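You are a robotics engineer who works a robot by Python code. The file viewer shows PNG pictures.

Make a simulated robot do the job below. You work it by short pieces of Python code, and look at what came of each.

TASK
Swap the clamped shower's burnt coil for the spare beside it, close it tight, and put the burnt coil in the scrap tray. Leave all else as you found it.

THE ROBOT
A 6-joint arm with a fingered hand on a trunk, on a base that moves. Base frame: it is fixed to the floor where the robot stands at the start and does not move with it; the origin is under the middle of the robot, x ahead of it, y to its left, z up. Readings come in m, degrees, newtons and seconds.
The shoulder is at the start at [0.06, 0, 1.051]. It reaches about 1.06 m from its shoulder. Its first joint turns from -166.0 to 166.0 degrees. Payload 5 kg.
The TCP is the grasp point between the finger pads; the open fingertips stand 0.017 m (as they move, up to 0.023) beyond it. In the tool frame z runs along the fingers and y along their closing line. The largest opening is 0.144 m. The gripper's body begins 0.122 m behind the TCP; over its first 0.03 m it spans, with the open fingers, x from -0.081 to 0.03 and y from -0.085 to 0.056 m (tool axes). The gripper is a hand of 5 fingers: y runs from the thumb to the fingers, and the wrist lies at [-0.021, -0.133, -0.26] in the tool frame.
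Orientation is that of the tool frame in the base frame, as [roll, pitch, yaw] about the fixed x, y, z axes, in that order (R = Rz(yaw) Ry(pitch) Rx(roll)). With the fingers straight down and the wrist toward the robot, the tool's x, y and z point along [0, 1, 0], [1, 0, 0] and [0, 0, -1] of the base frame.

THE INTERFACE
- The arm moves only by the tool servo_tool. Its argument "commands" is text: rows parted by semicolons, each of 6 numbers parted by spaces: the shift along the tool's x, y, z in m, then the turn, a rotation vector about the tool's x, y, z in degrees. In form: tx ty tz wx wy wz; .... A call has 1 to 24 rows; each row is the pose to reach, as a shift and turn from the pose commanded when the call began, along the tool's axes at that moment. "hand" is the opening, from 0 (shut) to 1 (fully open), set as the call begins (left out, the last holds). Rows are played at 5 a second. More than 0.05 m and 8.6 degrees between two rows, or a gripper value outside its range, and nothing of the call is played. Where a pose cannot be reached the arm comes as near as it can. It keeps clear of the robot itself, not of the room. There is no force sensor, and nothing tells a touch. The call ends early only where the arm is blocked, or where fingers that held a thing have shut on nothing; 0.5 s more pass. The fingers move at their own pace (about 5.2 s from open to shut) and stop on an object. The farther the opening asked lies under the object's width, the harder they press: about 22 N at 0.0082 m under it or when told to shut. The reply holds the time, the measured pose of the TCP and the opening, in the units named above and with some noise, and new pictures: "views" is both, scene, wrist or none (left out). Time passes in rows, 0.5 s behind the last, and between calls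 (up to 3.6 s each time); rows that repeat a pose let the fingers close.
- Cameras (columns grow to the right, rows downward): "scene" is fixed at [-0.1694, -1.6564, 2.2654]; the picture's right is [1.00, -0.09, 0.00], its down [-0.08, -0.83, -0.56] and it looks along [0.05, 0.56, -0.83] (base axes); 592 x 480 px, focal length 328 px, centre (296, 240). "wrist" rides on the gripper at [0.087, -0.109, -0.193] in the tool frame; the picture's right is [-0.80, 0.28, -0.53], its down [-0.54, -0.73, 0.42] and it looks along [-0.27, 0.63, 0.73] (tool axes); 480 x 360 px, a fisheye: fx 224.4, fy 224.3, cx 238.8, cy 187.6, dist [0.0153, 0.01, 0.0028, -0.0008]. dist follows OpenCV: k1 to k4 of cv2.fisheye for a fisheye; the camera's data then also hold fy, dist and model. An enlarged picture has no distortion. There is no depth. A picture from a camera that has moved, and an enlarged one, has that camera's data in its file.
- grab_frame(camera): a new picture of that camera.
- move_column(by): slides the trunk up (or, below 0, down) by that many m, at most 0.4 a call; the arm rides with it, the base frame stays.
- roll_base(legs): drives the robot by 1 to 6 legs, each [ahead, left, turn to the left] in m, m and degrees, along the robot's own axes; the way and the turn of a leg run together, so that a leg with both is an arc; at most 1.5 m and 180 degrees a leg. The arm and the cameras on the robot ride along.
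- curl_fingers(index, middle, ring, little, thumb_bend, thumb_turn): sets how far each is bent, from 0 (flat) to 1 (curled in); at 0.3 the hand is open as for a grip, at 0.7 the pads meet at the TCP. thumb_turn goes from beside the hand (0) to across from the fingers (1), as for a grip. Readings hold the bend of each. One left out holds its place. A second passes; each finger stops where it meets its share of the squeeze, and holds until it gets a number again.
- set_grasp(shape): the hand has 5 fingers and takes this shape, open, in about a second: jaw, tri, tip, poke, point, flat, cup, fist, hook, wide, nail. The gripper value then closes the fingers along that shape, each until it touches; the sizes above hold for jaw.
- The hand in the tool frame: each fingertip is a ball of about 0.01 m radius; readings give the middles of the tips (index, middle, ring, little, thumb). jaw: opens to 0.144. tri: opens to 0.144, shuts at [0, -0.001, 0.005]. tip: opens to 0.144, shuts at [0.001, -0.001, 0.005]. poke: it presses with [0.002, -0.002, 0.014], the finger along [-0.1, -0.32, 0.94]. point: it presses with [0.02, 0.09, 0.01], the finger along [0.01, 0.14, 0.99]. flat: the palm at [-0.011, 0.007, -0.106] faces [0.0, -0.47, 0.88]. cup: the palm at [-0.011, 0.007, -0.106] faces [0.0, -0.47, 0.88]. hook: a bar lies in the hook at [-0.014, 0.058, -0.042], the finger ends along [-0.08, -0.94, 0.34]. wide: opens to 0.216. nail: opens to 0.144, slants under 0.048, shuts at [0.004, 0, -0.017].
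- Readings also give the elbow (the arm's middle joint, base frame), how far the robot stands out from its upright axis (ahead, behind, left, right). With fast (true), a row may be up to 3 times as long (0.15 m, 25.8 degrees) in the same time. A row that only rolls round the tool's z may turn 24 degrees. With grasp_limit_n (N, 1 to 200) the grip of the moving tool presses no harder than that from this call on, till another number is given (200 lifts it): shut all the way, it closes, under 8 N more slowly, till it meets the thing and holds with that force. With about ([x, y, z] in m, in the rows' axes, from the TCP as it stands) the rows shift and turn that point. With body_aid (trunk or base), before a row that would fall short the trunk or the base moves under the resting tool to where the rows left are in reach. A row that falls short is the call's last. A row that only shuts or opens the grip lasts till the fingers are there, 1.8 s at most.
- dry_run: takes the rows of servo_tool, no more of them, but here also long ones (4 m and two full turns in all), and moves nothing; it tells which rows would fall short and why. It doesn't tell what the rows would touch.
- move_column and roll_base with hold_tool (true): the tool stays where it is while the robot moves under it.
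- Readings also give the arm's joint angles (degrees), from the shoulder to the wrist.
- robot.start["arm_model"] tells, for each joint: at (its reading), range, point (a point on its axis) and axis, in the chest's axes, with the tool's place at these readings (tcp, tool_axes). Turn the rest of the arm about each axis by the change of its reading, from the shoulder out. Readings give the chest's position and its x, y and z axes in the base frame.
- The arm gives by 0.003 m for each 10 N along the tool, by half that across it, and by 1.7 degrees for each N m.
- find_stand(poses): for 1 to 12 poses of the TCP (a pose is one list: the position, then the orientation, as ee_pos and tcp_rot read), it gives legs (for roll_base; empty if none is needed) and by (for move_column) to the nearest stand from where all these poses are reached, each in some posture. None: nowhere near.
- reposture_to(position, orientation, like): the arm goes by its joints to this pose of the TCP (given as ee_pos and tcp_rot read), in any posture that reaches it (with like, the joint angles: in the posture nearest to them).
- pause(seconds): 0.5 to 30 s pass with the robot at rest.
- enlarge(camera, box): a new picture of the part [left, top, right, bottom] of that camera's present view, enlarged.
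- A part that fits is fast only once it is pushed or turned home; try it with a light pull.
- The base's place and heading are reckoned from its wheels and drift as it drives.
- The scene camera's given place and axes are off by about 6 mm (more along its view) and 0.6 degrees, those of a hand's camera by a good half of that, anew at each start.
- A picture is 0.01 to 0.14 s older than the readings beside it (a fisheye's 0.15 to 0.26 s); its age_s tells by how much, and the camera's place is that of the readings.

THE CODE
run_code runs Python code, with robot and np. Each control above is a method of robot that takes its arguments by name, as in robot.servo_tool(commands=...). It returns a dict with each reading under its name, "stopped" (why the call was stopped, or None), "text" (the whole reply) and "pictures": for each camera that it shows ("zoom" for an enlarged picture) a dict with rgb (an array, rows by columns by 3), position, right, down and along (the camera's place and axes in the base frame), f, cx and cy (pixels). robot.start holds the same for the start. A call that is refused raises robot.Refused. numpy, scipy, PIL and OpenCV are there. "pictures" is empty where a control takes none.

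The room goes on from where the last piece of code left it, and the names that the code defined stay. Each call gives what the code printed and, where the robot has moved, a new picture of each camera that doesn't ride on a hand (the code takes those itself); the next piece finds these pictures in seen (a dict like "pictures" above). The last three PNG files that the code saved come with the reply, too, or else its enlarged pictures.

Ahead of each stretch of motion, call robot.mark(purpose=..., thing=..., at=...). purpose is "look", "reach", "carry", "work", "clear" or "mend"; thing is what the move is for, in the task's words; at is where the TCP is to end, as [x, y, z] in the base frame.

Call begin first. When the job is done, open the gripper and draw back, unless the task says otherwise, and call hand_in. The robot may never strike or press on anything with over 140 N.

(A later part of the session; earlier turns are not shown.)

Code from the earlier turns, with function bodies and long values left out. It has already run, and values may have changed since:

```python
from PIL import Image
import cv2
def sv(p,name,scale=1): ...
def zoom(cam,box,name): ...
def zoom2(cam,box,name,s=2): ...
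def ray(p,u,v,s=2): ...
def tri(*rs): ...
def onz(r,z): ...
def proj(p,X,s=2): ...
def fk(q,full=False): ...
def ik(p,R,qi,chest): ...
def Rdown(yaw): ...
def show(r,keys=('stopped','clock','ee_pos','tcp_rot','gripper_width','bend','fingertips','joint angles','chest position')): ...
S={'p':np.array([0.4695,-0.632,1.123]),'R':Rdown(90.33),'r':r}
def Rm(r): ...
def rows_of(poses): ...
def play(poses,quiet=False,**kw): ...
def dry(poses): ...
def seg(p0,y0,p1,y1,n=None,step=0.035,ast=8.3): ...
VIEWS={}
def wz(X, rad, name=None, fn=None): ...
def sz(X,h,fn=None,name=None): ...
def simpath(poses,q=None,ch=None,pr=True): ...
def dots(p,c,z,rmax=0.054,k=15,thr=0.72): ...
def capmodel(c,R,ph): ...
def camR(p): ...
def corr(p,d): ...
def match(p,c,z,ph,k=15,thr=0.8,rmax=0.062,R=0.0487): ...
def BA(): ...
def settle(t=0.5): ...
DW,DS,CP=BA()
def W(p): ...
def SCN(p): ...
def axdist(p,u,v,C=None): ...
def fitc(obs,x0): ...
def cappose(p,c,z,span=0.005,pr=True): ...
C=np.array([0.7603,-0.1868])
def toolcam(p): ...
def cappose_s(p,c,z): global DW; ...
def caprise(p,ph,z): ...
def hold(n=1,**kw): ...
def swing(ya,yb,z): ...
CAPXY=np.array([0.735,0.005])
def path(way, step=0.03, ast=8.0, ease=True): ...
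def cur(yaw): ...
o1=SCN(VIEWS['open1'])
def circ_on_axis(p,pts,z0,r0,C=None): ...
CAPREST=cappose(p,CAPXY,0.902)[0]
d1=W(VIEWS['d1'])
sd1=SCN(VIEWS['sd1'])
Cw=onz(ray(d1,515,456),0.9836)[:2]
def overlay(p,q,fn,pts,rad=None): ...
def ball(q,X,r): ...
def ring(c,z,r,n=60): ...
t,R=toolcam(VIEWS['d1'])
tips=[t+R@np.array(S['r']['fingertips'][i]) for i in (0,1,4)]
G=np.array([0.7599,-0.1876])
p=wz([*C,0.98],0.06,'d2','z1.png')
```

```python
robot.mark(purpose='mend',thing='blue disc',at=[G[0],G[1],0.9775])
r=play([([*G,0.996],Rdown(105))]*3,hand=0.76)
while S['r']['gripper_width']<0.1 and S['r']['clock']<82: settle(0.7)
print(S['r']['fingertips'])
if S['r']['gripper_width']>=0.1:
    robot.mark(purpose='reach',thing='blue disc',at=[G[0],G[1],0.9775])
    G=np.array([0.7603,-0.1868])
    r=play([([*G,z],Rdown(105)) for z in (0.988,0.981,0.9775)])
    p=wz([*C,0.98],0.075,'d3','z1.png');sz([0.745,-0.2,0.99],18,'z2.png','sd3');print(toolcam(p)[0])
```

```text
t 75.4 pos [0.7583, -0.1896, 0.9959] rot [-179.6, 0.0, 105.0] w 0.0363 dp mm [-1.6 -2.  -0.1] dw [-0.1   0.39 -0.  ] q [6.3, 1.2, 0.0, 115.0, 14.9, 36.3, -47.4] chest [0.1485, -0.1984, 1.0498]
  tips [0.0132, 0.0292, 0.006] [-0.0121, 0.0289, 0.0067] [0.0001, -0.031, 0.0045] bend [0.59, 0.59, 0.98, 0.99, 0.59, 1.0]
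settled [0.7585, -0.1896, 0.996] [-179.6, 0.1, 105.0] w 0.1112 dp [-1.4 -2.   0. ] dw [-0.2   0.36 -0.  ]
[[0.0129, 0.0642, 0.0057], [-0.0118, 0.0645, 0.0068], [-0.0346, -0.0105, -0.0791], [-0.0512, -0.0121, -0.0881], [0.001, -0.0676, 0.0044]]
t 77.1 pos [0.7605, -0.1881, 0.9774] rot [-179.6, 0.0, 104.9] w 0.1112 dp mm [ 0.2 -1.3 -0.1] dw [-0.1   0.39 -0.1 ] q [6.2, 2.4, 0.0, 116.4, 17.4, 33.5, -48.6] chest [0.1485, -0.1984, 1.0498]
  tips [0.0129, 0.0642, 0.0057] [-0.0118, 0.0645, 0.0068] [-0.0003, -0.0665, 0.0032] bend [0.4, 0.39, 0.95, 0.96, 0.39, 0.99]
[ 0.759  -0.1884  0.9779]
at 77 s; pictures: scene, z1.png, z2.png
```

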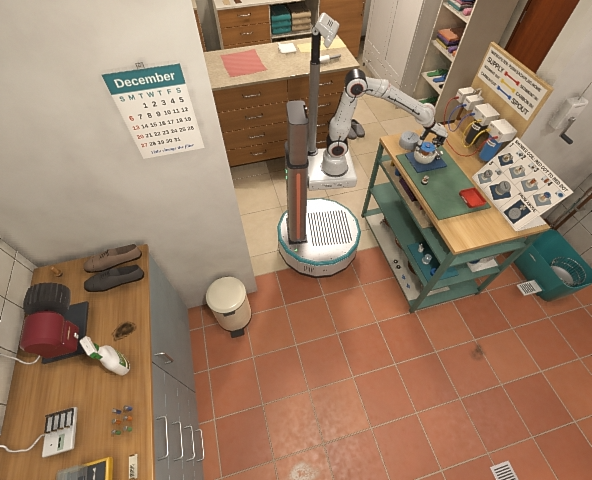

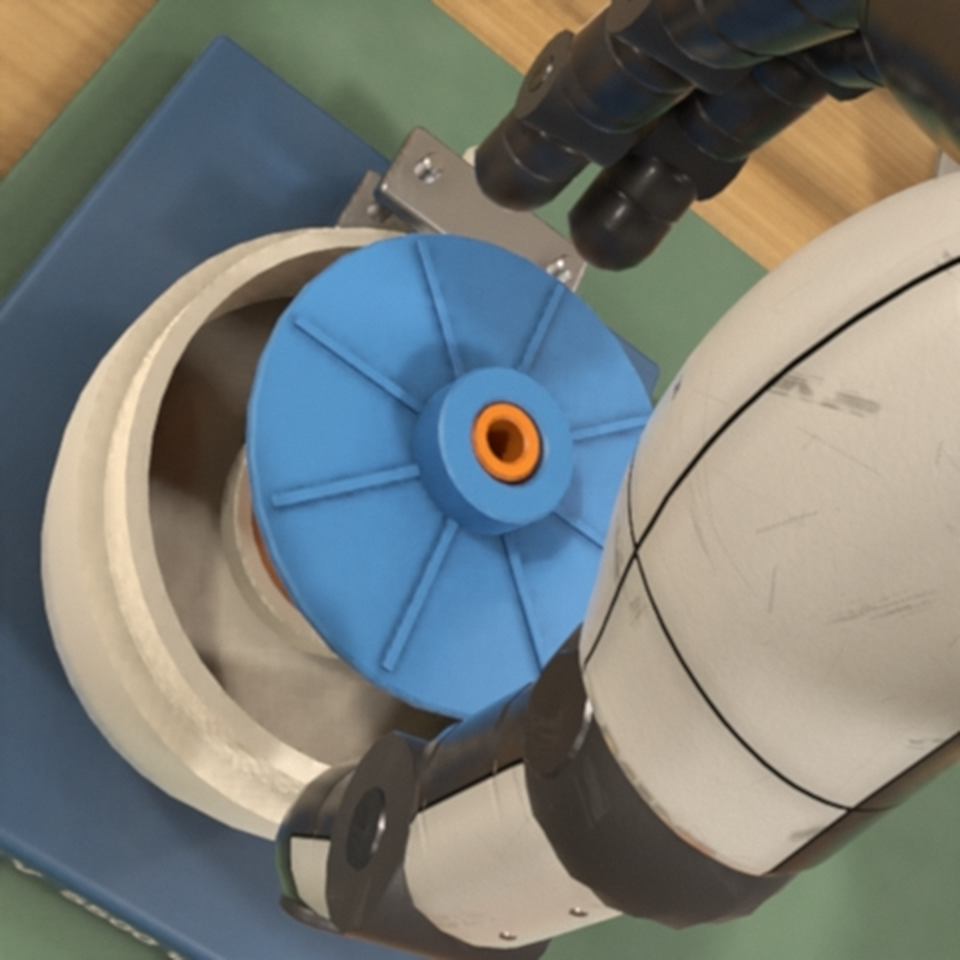

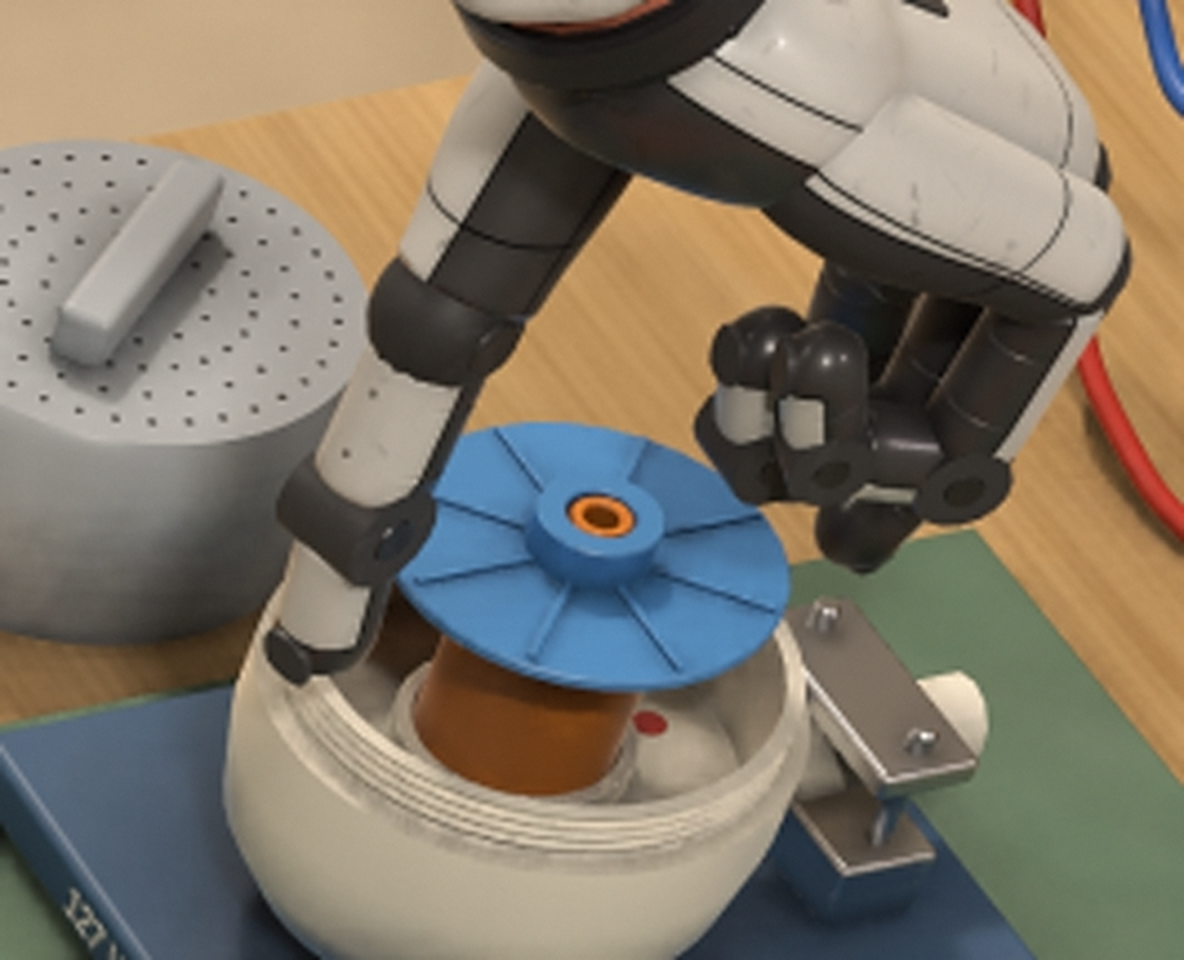

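```python
r=hold(1,hand=0.0,grasp_limit_n=8)
settle(0.5);print(S['r']['fingertips'])
wz([*C,0.98],0.06,'d4','z3.png')
if S['r']['gripper_width']<0.1:
    robot.mark(purpose='carry',thing='blue disc',at=[CAPXY[0],CAPXY[1],0.916])
    r=play([([*G,z],Rdown(105)) for z in (0.980,0.983,0.986)])
p=wz([*C,0.985],0.06,'d5','z1.png');sz([0.745,-0.2,0.99],18,'z2.png','sd5');print(toolcam(p)[0])
```

```text
t 79.4 pos [0.7609, -0.1883, 0.9773] rot [-179.6, 0.1, 104.9] w 0.0787 dp mm [ 0.6 -1.5 -0.2] dw [-0.2   0.36 -0.1 ] q [6.2, 2.4, 0.0, 116.4, 17.4, 33.5, -48.7] chest [0.1487, -0.1985, 1.0498]
  tips [0.013, 0.0481, 0.0054] [-0.0123, 0.0497, 0.0054] [-0.0009, -0.0525, 0.0045] bend [0.48, 0.48, 0.99, 1.0, 0.48, 1.0]
settled [0.7608, -0.1882, 0.9774] [-179.6, 0.1, 104.9] w 0.0791 dp [ 0.5 -1.4 -0.1] dw [-0.2   0.36 -0.1 ]
[[0.0116, 0.0482, 0.0052], [-0.0123, 0.0497, 0.0054], [-0.0363, -0.009, -0.092], [-0.0523, -0.0083, -0.0986], [-0.0009, -0.0525, 0.0045]]
t 80.9 pos [0.7597, -0.1882, 0.9866] rot [-179.6, 0.1, 105.0] w 0.0791 dp mm [-0.6 -1.4  0.6] dw [-0.2   0.36 -0.  ] q [6.1, 1.8, 0.0, 115.7, 16.0, 34.8, -47.8] chest [0.1486, -0.1985, 1.0498]
  tips [0.0116, 0.0482, 0.0052] [-0.0123, 0.0497, 0.0054] [-0.0002, -0.0522, 0.004] bend [0.48, 0.48, 1.0, 1.0, 0.48, 1.0]
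[ 0.7598 -0.1875  0.9872]
at 81 s; pictures: scene, z3.png, z1.png, z2.png
```

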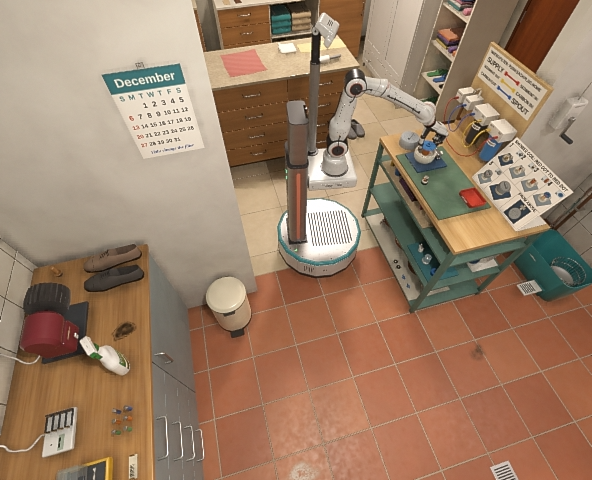

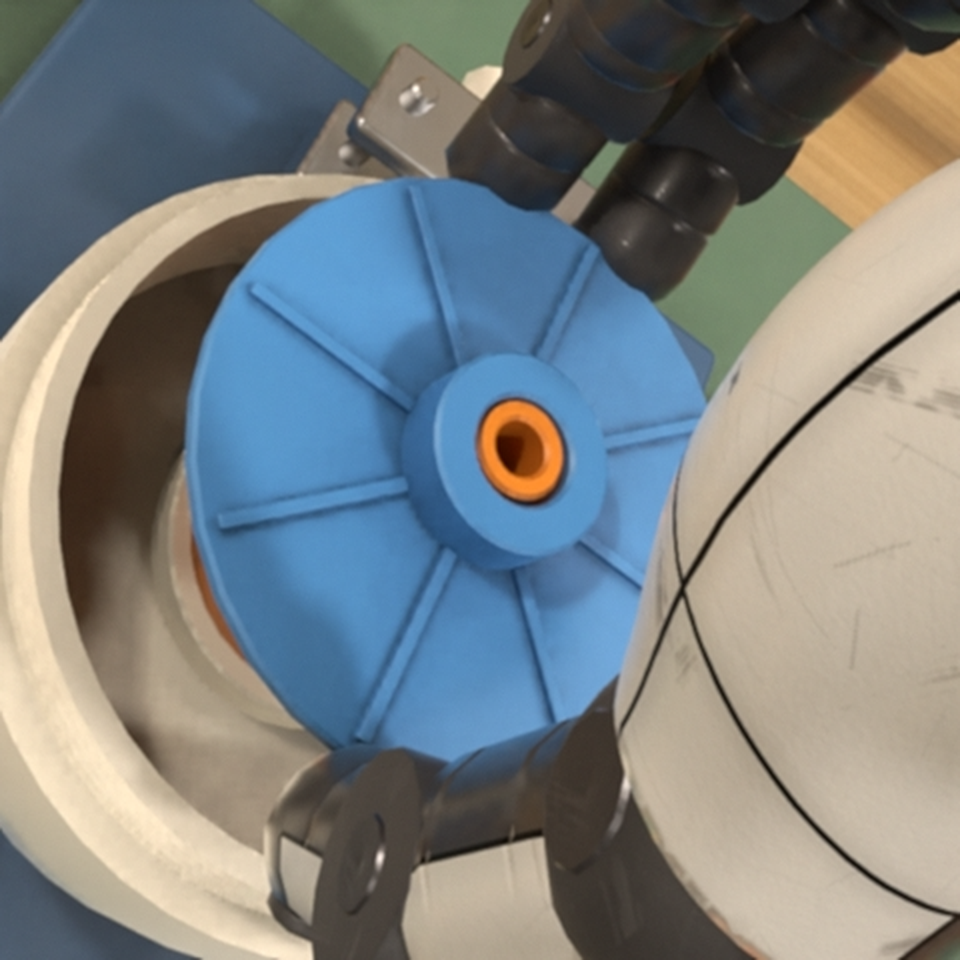

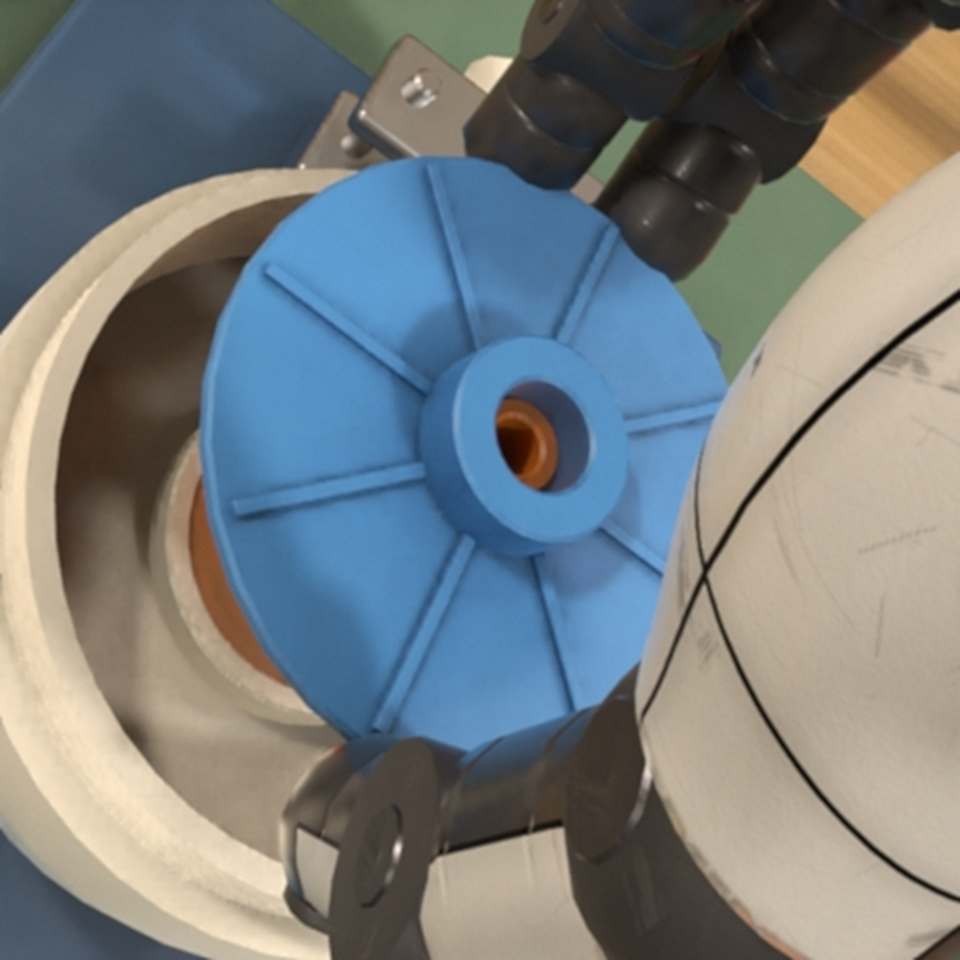

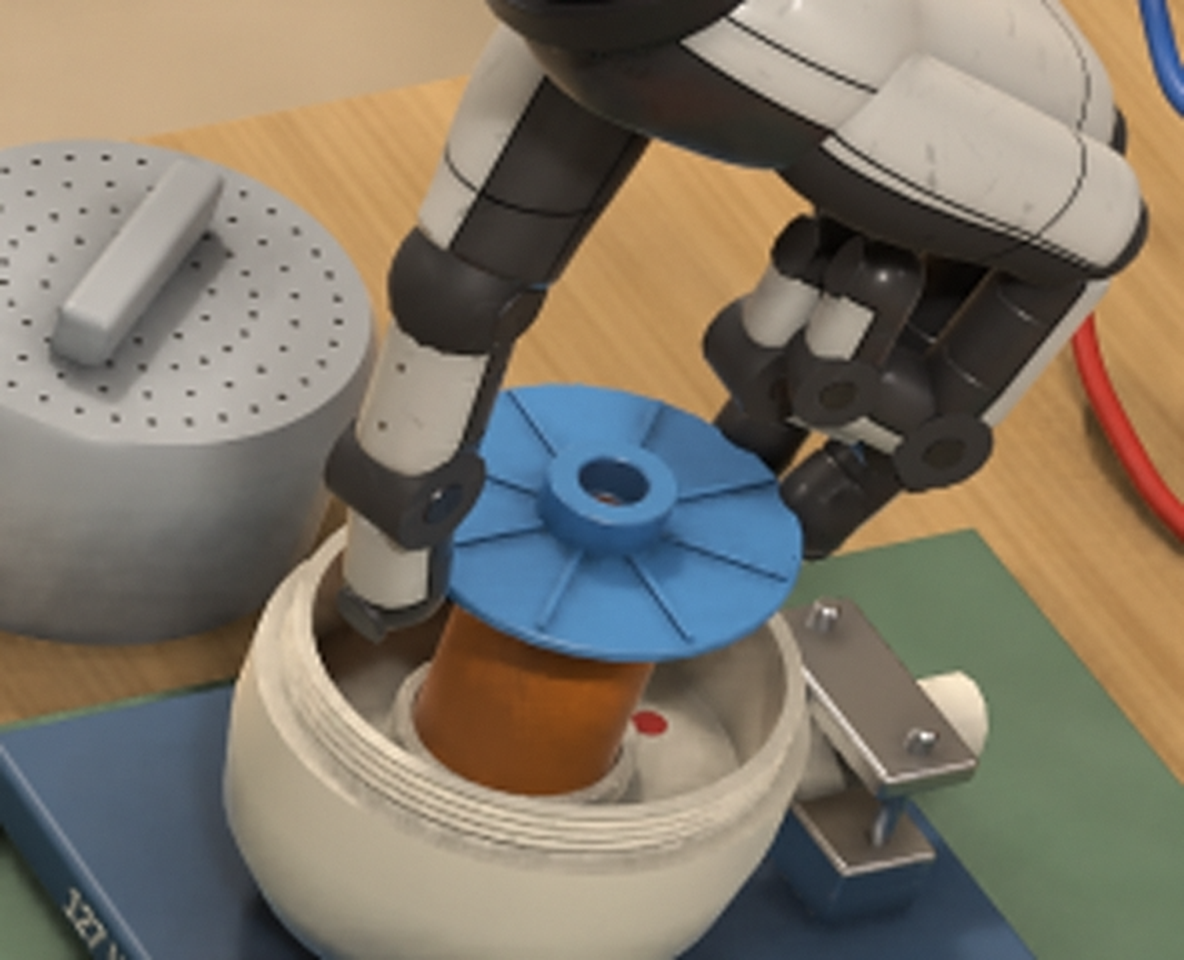

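```python
DXY=CAPREST[:2].copy()
P=[([*G,z],Rdown(105)) for z in (0.991,0.998)]+path([[*G,0.998,105],[0.758,-0.175,1.022,107],[0.748,-0.08,1.02,120],[*DXY,0.97,135],[*DXY,0.924,135]])
print(np.array([p for p,_ in P]).round(3));simpath(P)
r=play(P)
settle()
p=wz([*DXY,0.91],0.07,'d6','z1.png');print(toolcam(p)[0]);cappose(p,DXY,0.8964,span=0.003);sz([0.72,-0.015,0.91],16,'z2.png','sd6');sz([0.745,-0.2,0.95],16,'z3.png','open2');
```

```text
[[ 0.76  -0.187  0.991]
 [ 0.76  -0.187  0.998]
 [ 0.759 -0.182  1.012]
 [ 0.756 -0.159  1.022]
 [ 0.753 -0.13   1.021]
 [ 0.75  -0.101  1.021]
 [ 0.747 -0.072  1.019]
 [ 0.743 -0.044  1.011]
 [ 0.739 -0.018  0.998]
 [ 0.736  0.002  0.978]
 [ 0.736  0.004  0.949]
 [ 0.736  0.004  0.931]
 [ 0.736  0.004  0.924]]
maxerr 0.0 min [-12.  -0.   0. 112.  14.  34. -76.] max [  6.  10.   0. 116.  34.  42. -47.] maxstep [3. 2. 0. 2. 5. 4. 5.]
t 84.0 pos [0.7363, 0.0024, 0.9236] rot [-179.7, 0.0, 135.2] w 0.0791 dp mm [ 0.2 -1.4 -0.4] dw [-0.21  0.21  0.2 ] q [-11.3, 10.5, 0.0, 115.1, 33.7, 33.9, -75.2] chest [0.1486, -0.198, 1.0498]
  tips [0.0116, 0.0482, 0.0052] [-0.0123, 0.0497, 0.0054] [-0.0002, -0.0522, 0.004] bend [0.48, 0.48, 1.0, 1.0, 0.48, 1.0]
settled [0.7362, 0.0023, 0.9235] [-179.7, 0.0, 135.2] w 0.0791 dp [ 0.1 -1.5 -0.5] dw [-0.21  0.21  0.2 ]
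[0.7353 0.0031 0.9238]
cap [ 0.7359  0.0034  0.8976 -0.0396  0.2111 19.7519] n 21 rms 0.17 in tool [0.001  0.0007 0.0259] rel yaw mod30 4.6
at 84 s; pictures: scene, z1.png, z2.png, z3.png
```

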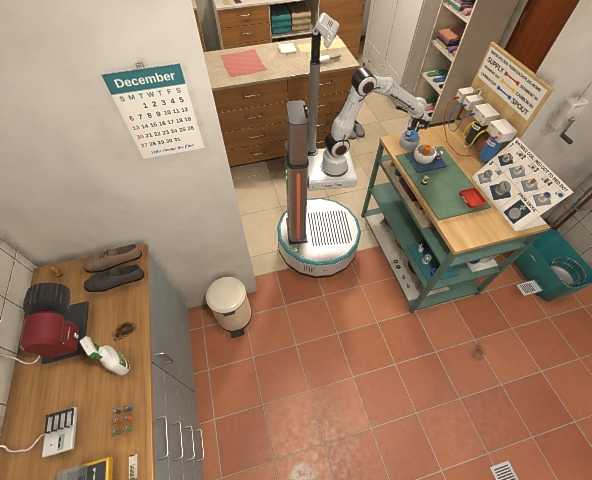

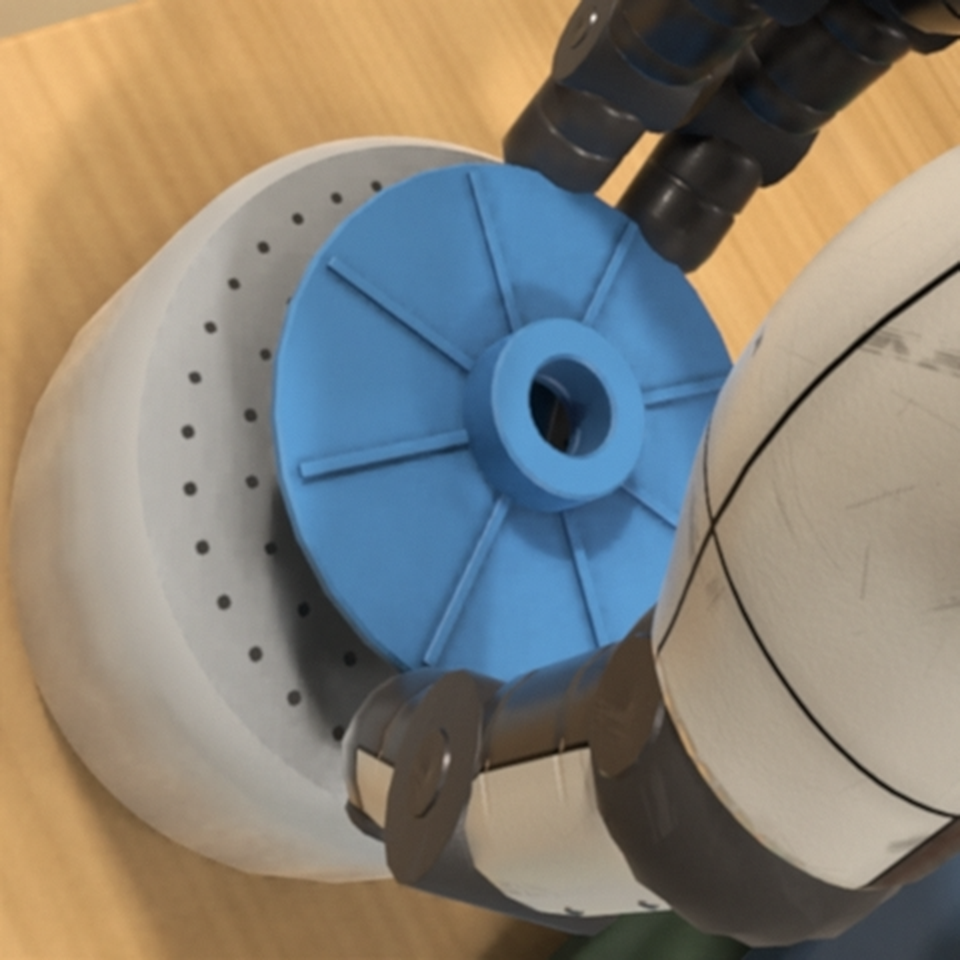

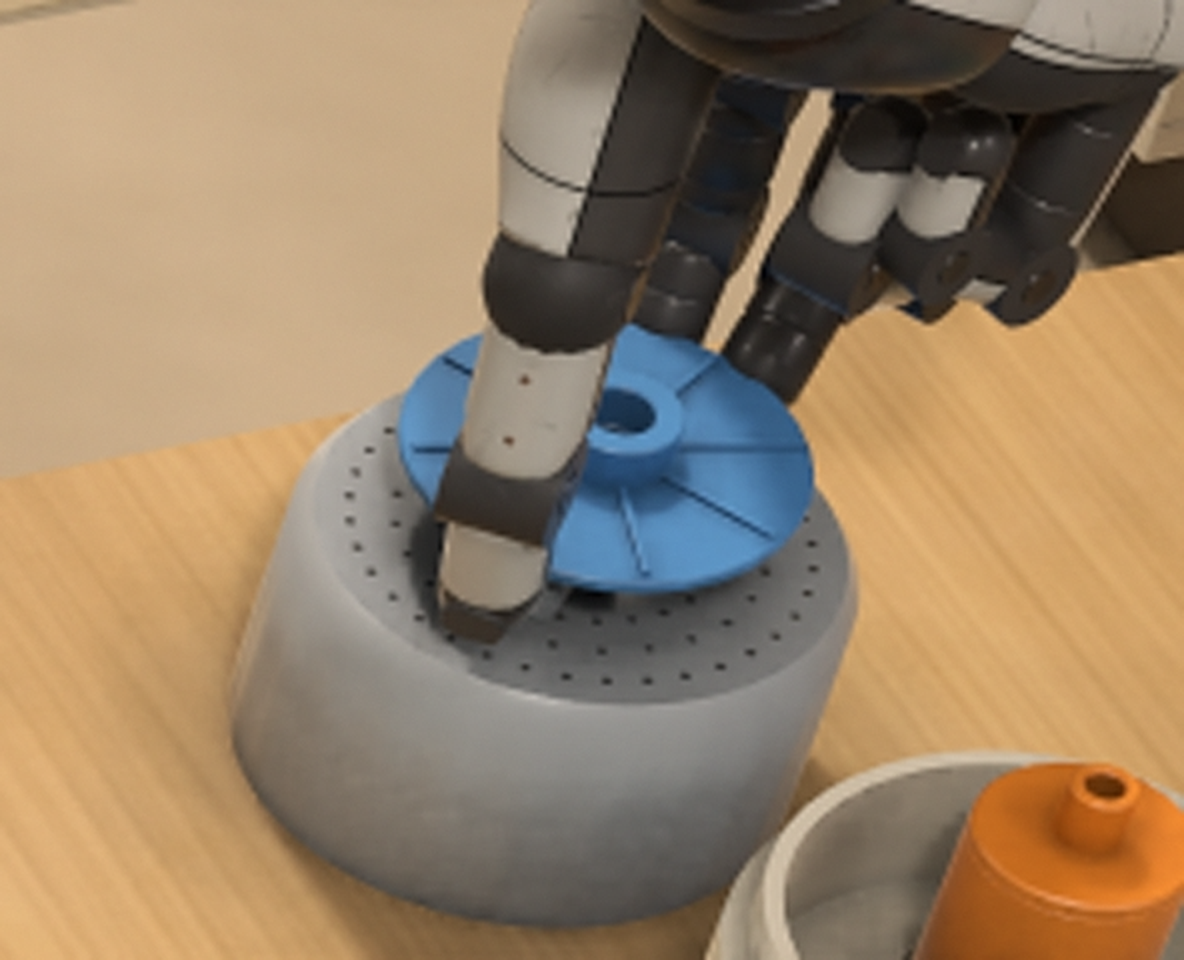

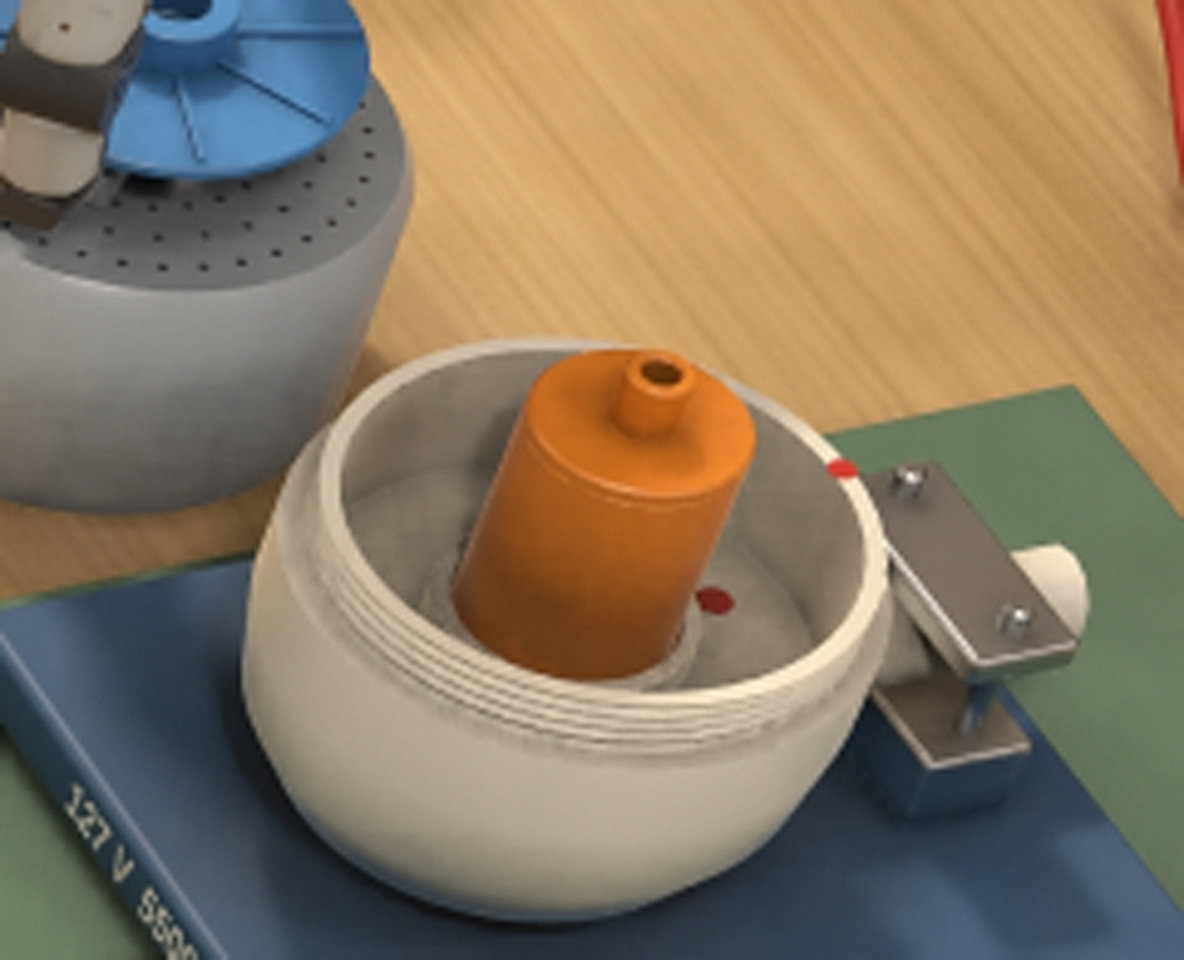

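```python
o2=SCN(VIEWS['open2'])
print('sleeve top',circ_on_axis(o2,[(526,405),(560,363),(615,350),(735,395),(756,445),(715,486),(650,495),(570,468)],0.972,0.0226))
print('rim dot',onz(ray(o2,842,469),0.9475)-[*CP[:2],0])
print('rim in',circ_on_axis(o2,[(341,490),(385,580),(500,657),(690,691),(830,640),(866,540),(400,386),(540,353),(780,423)],0.94,0.05))
t4,R4=toolcam(VIEWS['d4']);h4=onz(ray(W(VIEWS['d4']),521,452),0.9837);print('d4 hub in tool',R4.T@(h4-t4))
t6,R6=toolcam(VIEWS['d6']);h6=onz(ray(W(VIEWS['d6']),570,407),t6[2]+(h4-t4)[2]);print('d6 hub',h6,R6.T@(h6-t6))
print(tri(ray(W(VIEWS['d6']),570,407),ray(SCN(VIEWS['sd6']),621,411)))
```

```text
sleeve top (array([0.9708, 0.022 ]), np.float64(0.0004))
rim dot [0.0524 0.0084 0.9475]
rim in (array([0.9465, 0.0514]), np.float64(0.0009))
d4 hub in tool [ 0.0007 -0.0004 -0.0058]
d6 hub [0.7348 0.0031 0.9297] [ 0.0004 -0.0004 -0.0058]
(array([0.7344, 0.0031, 0.9296]), [0.0003, 0.0003])
at 84 s; pictures: none, as the robot has not moved
```

```python
DG=DXY+[0.001,0.0003]
r=play([([*DG,z],Rdown(135)) for z in (0.920,0.9175,0.916)])
p=wz([*DXY,0.91],0.07,'d7','z3.png');print(toolcam(p)[0]);cappose(p,DXY,0.8964,span=0.003)
if toolcam(p)[0][2]<0.9175:
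    robot.mark(purpose='clear',thing='blue disc',at=[DG[0],DG[1],0.97])
    r=hold(1,hand=0.76)
    p=wz([*DXY,0.91],0.07,'d8','z1.png');sz([0.72,-0.015,0.91],16,'z2.png','sd8');print(toolcam(p)[0])
```

```text
t 85.3 pos [0.7384, 0.0018, 0.9178] rot [-179.7, 0.1, 135.2] w 0.0792 dp mm [ 1.3 -2.3  1.8] dw [-0.28  0.14  0.2 ] q [-11.3, 11.2, 0.0, 115.1, 34.6, 33.3, -76.0] chest [0.1485, -0.198, 1.0499]
  tips [0.0128, 0.0482, 0.0057] [-0.0124, 0.0492, 0.0059] [0.0005, -0.0521, 0.0042] bend [0.48, 0.48, 1.0, 1.0, 0.48, 0.99]
[0.736  0.0041 0.9187]
cap [ 0.7352  0.0042  0.8976 -0.1509 -0.3338 19.846 ] n 21 rms 0.25 in tool [ 0.004  -0.0005  0.0202] rel yaw mod30 4.6
at 85 s; pictures: scene, z3.png
```

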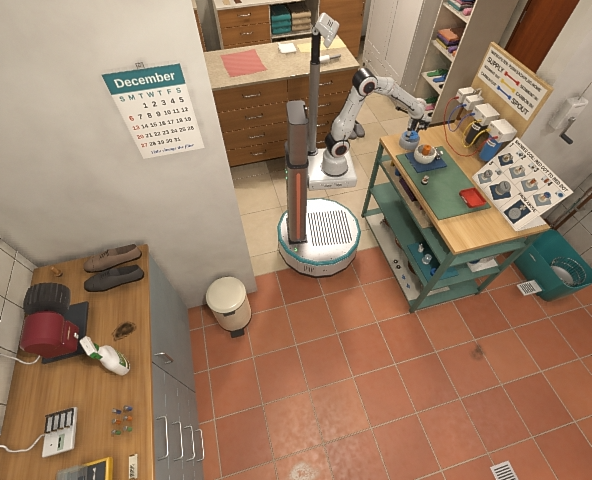

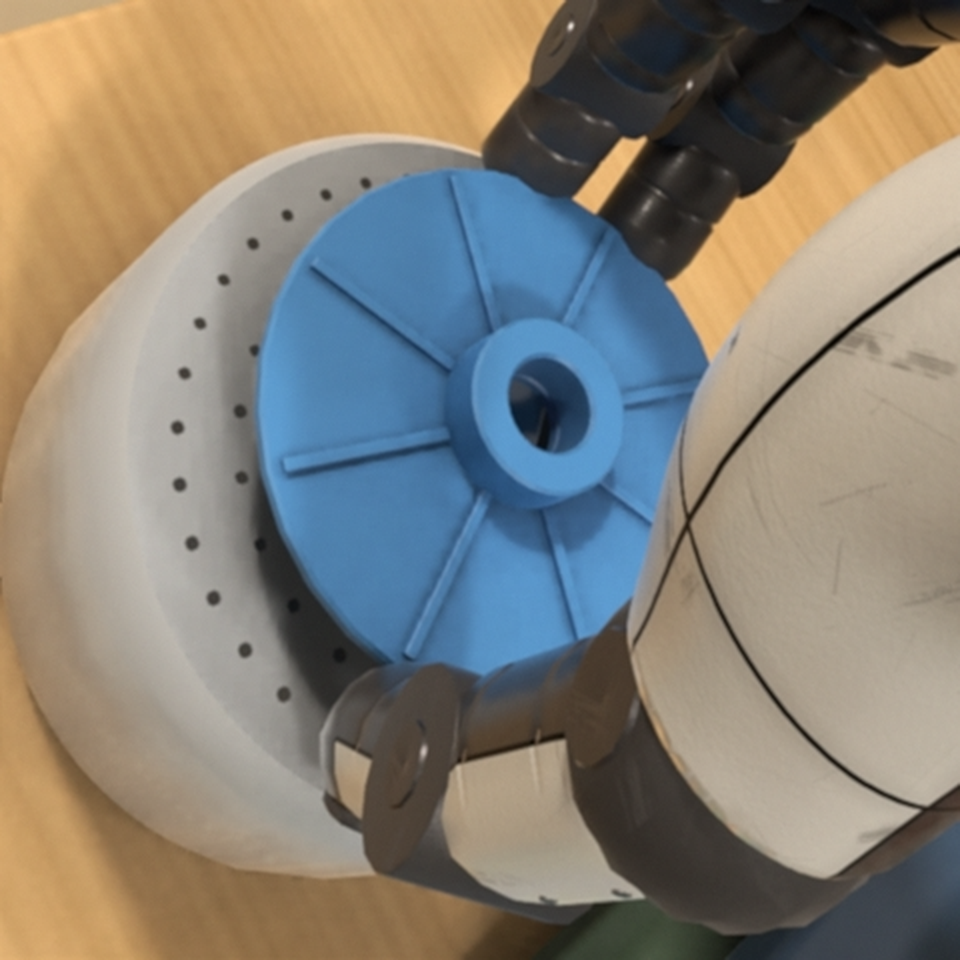

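```python
robot.mark(purpose='clear',thing='blue disc',at=[DG[0],DG[1],0.97])
r=play([([*DG,0.9175],Rdown(135))]*4,hand=0.76)
if r['gripper_width']<0.1: settle(0.5)
p=wz([*DXY,0.91],0.07,'d8','z1.png');sz([0.72,-0.015,0.91],16,'z2.png','sd8');print(toolcam(p)[0],S['r']['fingertips'])
```

```text
t 86.5 pos [0.737, 0.003, 0.916] rot [-179.7, 0.0, 135.2] w 0.1093 dp mm [-0.1 -1.1 -1.5] dw [-0.21  0.21  0.2 ] q [-11.3, 11.2, 0.0, 115.3, 35.0, 33.2, -76.3] chest [0.1487, -0.198, 1.0498]
  tips [0.0125, 0.0638, 0.006] [-0.0122, 0.0641, 0.0053] [0.0002, -0.066, 0.0045] bend [0.4, 0.4, 0.98, 0.99, 0.4, 0.99]
[0.7361 0.0033 0.9174] [[0.0125, 0.0638, 0.006], [-0.0122, 0.0641, 0.0053], [-0.036, -0.0092, -0.086], [-0.0521, -0.0093, -0.0932], [0.0002, -0.066, 0.0045]]
at 86 s; pictures: scene, z1.png, z2.png
```

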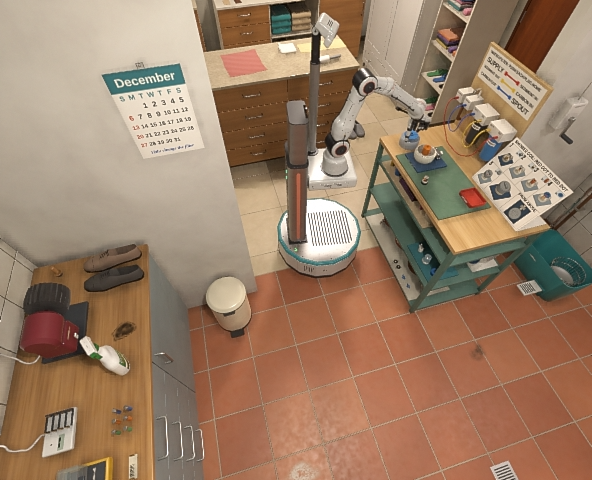

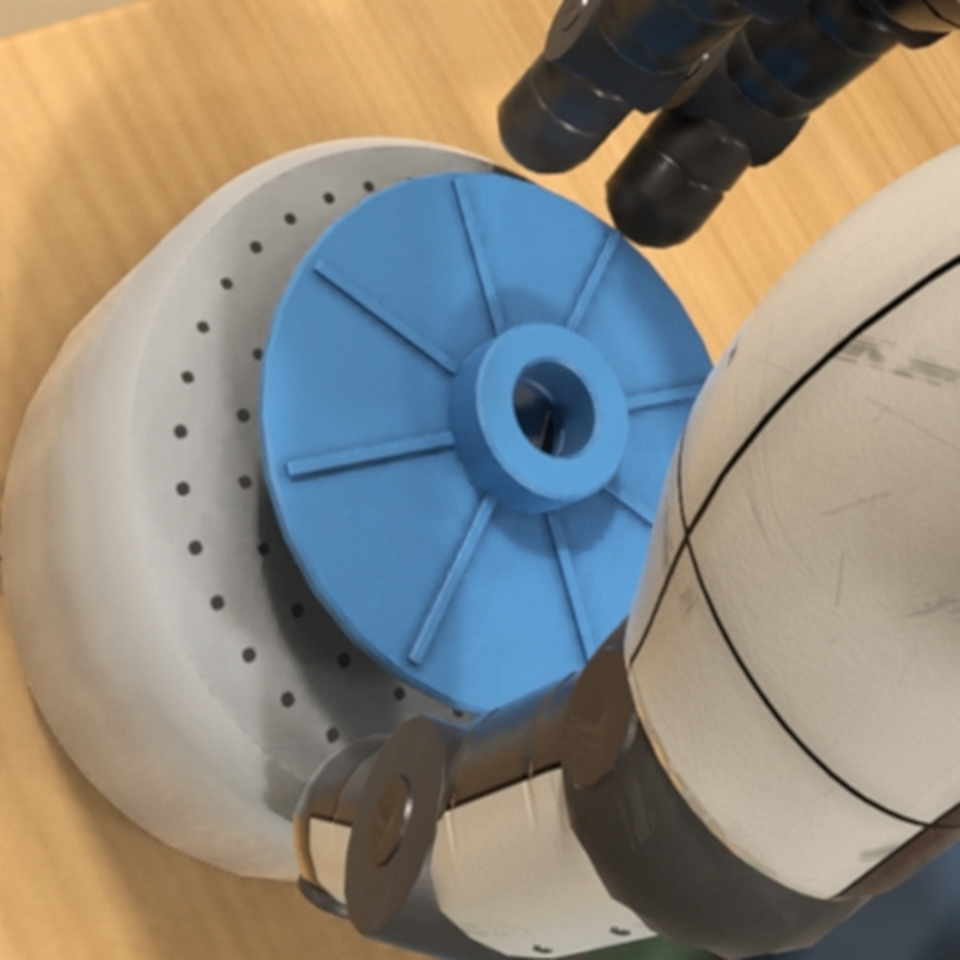

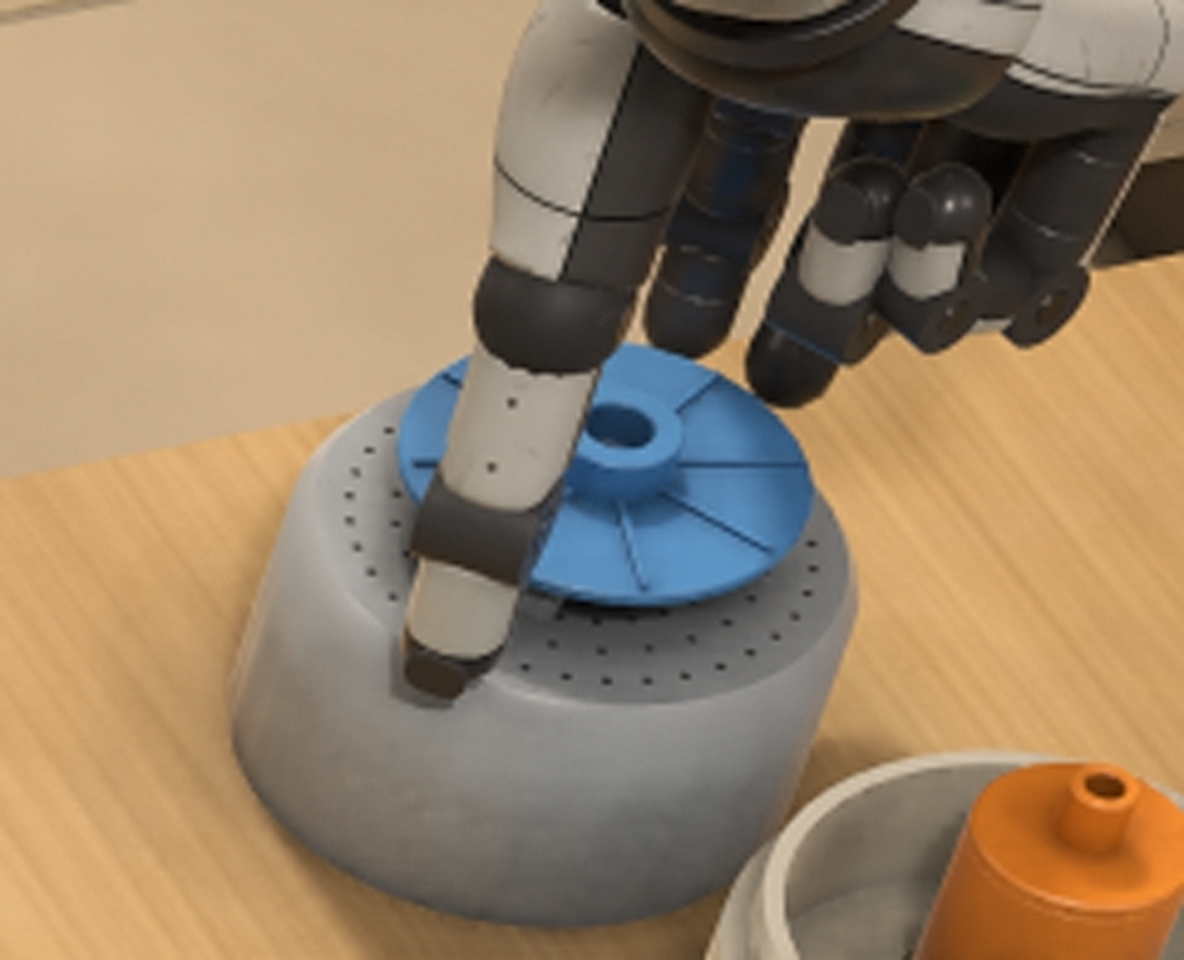

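```python
r=play([([*DG,z],Rdown(135)) for z in (0.925,0.94,0.96)])
robot.mark(purpose='reach',thing='orange sleeve',at=[G[0],G[1],0.965])
P=path([cur(135),[0.742,-0.04,1.005,127],[0.752,-0.12,1.025,113],[*G,1.012,105]],ease=False)+[([*G,z],Rdown(105)) for z in (0.995,0.98,0.97,0.965)]
print(np.array([p for p,_ in P]).round(3))
r=play(P,hand=0.45)
p=wz([*C,0.96],0.07,'e1','z1.png');sz([0.745,-0.2,0.97],18,'z2.png','se1');print(toolcam(p)[0])
```

```text
t 87.6 pos [0.7384, 0.0038, 0.9589] rot [-179.7, 0.1, 135.2] w 0.1098 dp mm [ 1.3 -0.3 -1.1] dw [-0.28  0.14  0.2 ] q [-11.3, 7.9, 0.0, 112.7, 27.3, 38.3, -70.4] chest [0.1487, -0.198, 1.0498]
  tips [0.0131, 0.0644, 0.0061] [-0.0118, 0.065, 0.0057] [0.0002, -0.066, 0.0045] bend [0.4, 0.4, 0.95, 0.96, 0.39, 0.99]
[[ 0.739 -0.012  0.982]
 [ 0.741 -0.031  1.   ]
 [ 0.744 -0.056  1.012]
 [ 0.747 -0.081  1.02 ]
 [ 0.75  -0.108  1.024]
 [ 0.754 -0.135  1.024]
 [ 0.757 -0.161  1.02 ]
 [ 0.76  -0.187  1.012]
 [ 0.76  -0.187  0.995]
 [ 0.76  -0.187  0.98 ]
 [ 0.76  -0.187  0.97 ]
 [ 0.76  -0.187  0.965]]
t 90.5 pos [0.7617, -0.1863, 0.964] rot [-179.7, 0.0, 105.1] w 0.0642 dp mm [ 1.4  0.5 -1. ] dw [-0.08  0.29  0.1 ] q [6.0, 3.4, 0.0, 117.4, 19.6, 31.3, -49.8] chest [0.1486, -0.1984, 1.0498]
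  tips [0.012, 0.0429, 0.0047] [-0.0121, 0.0429, 0.0052] [-0.0011, -0.0444, 0.004] bend [0.52, 0.52, 0.95, 0.96, 0.52, 1.0]
[ 0.7596 -0.1872  0.9662]
at 90 s; pictures: scene, z1.png, z2.png
```

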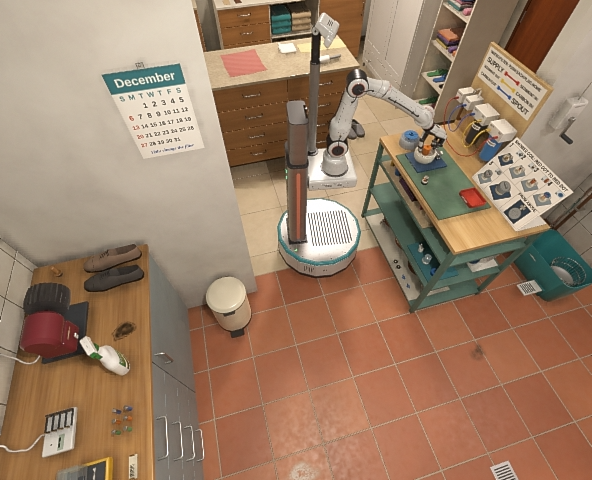

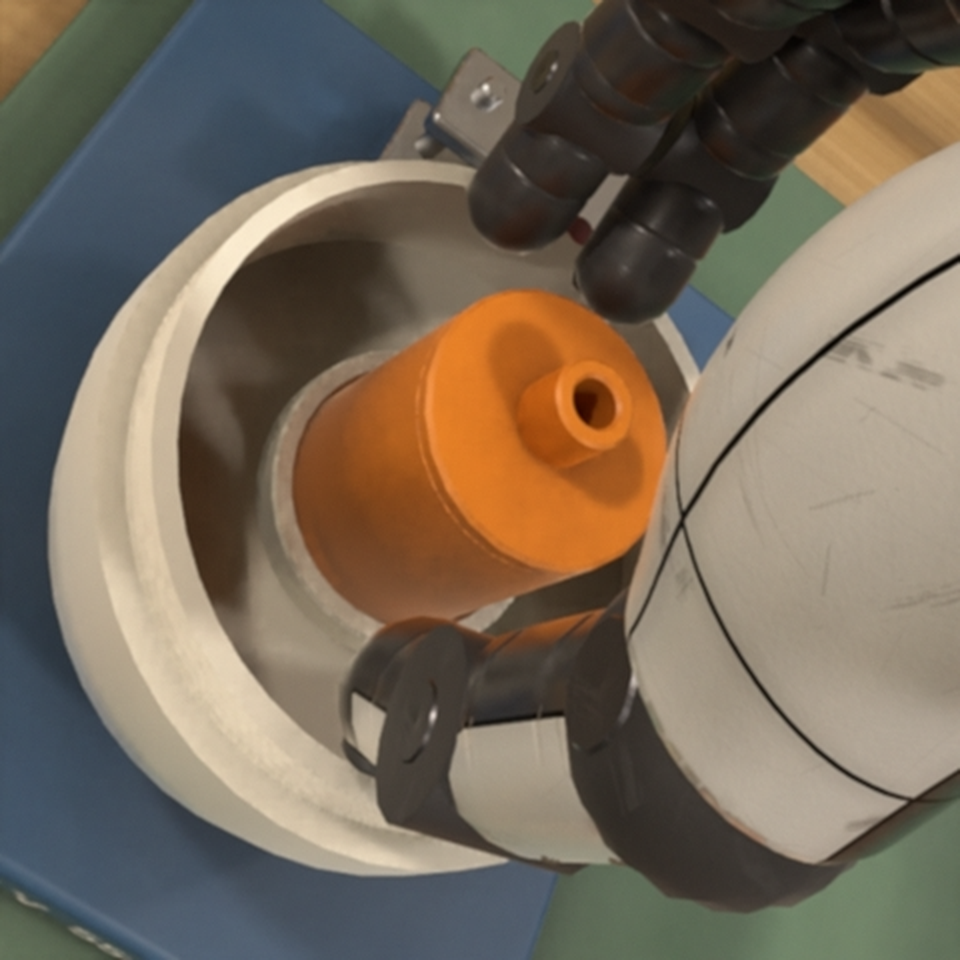

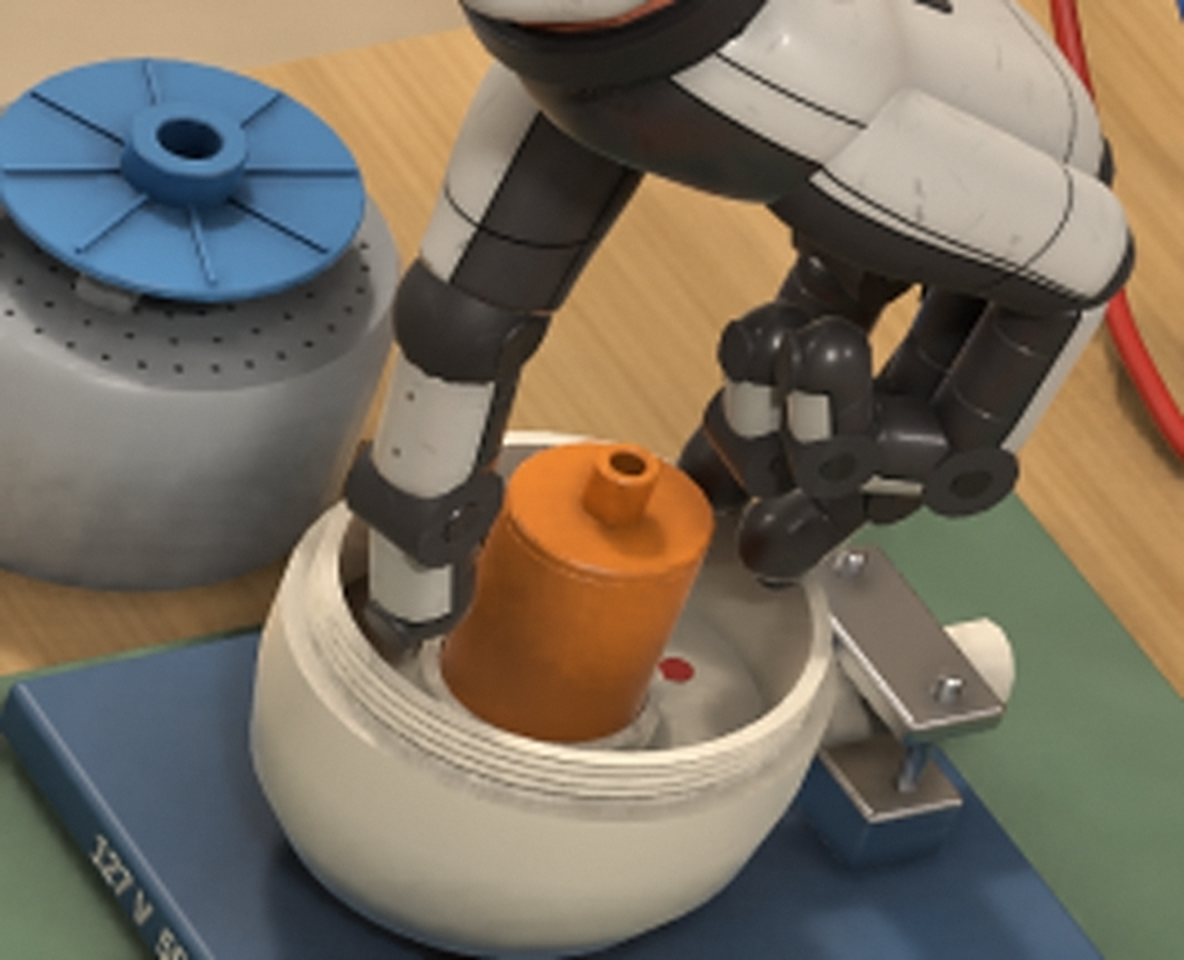

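```python
r=hold(1,hand=0.0,grasp_limit_n=14)
p=wz([*C,0.95],0.06,'e2','z3.png');print(toolcam(p)[0])
SXY=np.array([0.80,-0.50])
robot.mark(purpose='carry',thing='orange sleeve',at=[SXY[0],SXY[1],0.9])
r=play([([*G,z],Rdown(105)) for z in (0.968,0.972,0.976,0.981)])
p=wz([*C,0.96],0.06,'e3','z1.png');sz([0.745,-0.2,0.97],18,'z2.png','se3');print(toolcam(p)[0])
```

```text
t 92.6 pos [0.761, -0.1861, 0.9632] rot [-179.7, 0.0, 105.2] w 0.0365 dp mm [ 0.7  0.7 -1.8] dw [-0.08  0.29  0.2 ] q [6.0, 3.3, 0.0, 117.5, 19.7, 31.2, -49.9] chest [0.1485, -0.1984, 1.0498]
  tips [0.012, 0.0266, 0.0043] [-0.0127, 0.0276, 0.0061] [0.0, -0.0304, 0.004] bend [0.61, 0.6, 0.99, 1.0, 0.59, 1.0]
[ 0.7591 -0.1873  0.9659]
t 94.0 pos [0.7613, -0.1878, 0.9802] rot [-179.8, 0.0, 105.1] w 0.036 dp mm [ 1.  -1.  -0.8] dw [-0.05  0.19  0.1 ] q [6.1, 2.1, 0.0, 116.2, 17.0, 33.8, -48.3] chest [0.1485, -0.1984, 1.0498]
  tips [0.012, 0.0266, 0.0043] [-0.0127, 0.0276, 0.0061] [0.0, -0.0304, 0.004] bend [0.61, 0.6, 1.0, 1.0, 0.59, 1.0]
[ 0.7601 -0.1867  0.9823]
at 94 s; pictures: scene, z3.png, z1.png, z2.png
```

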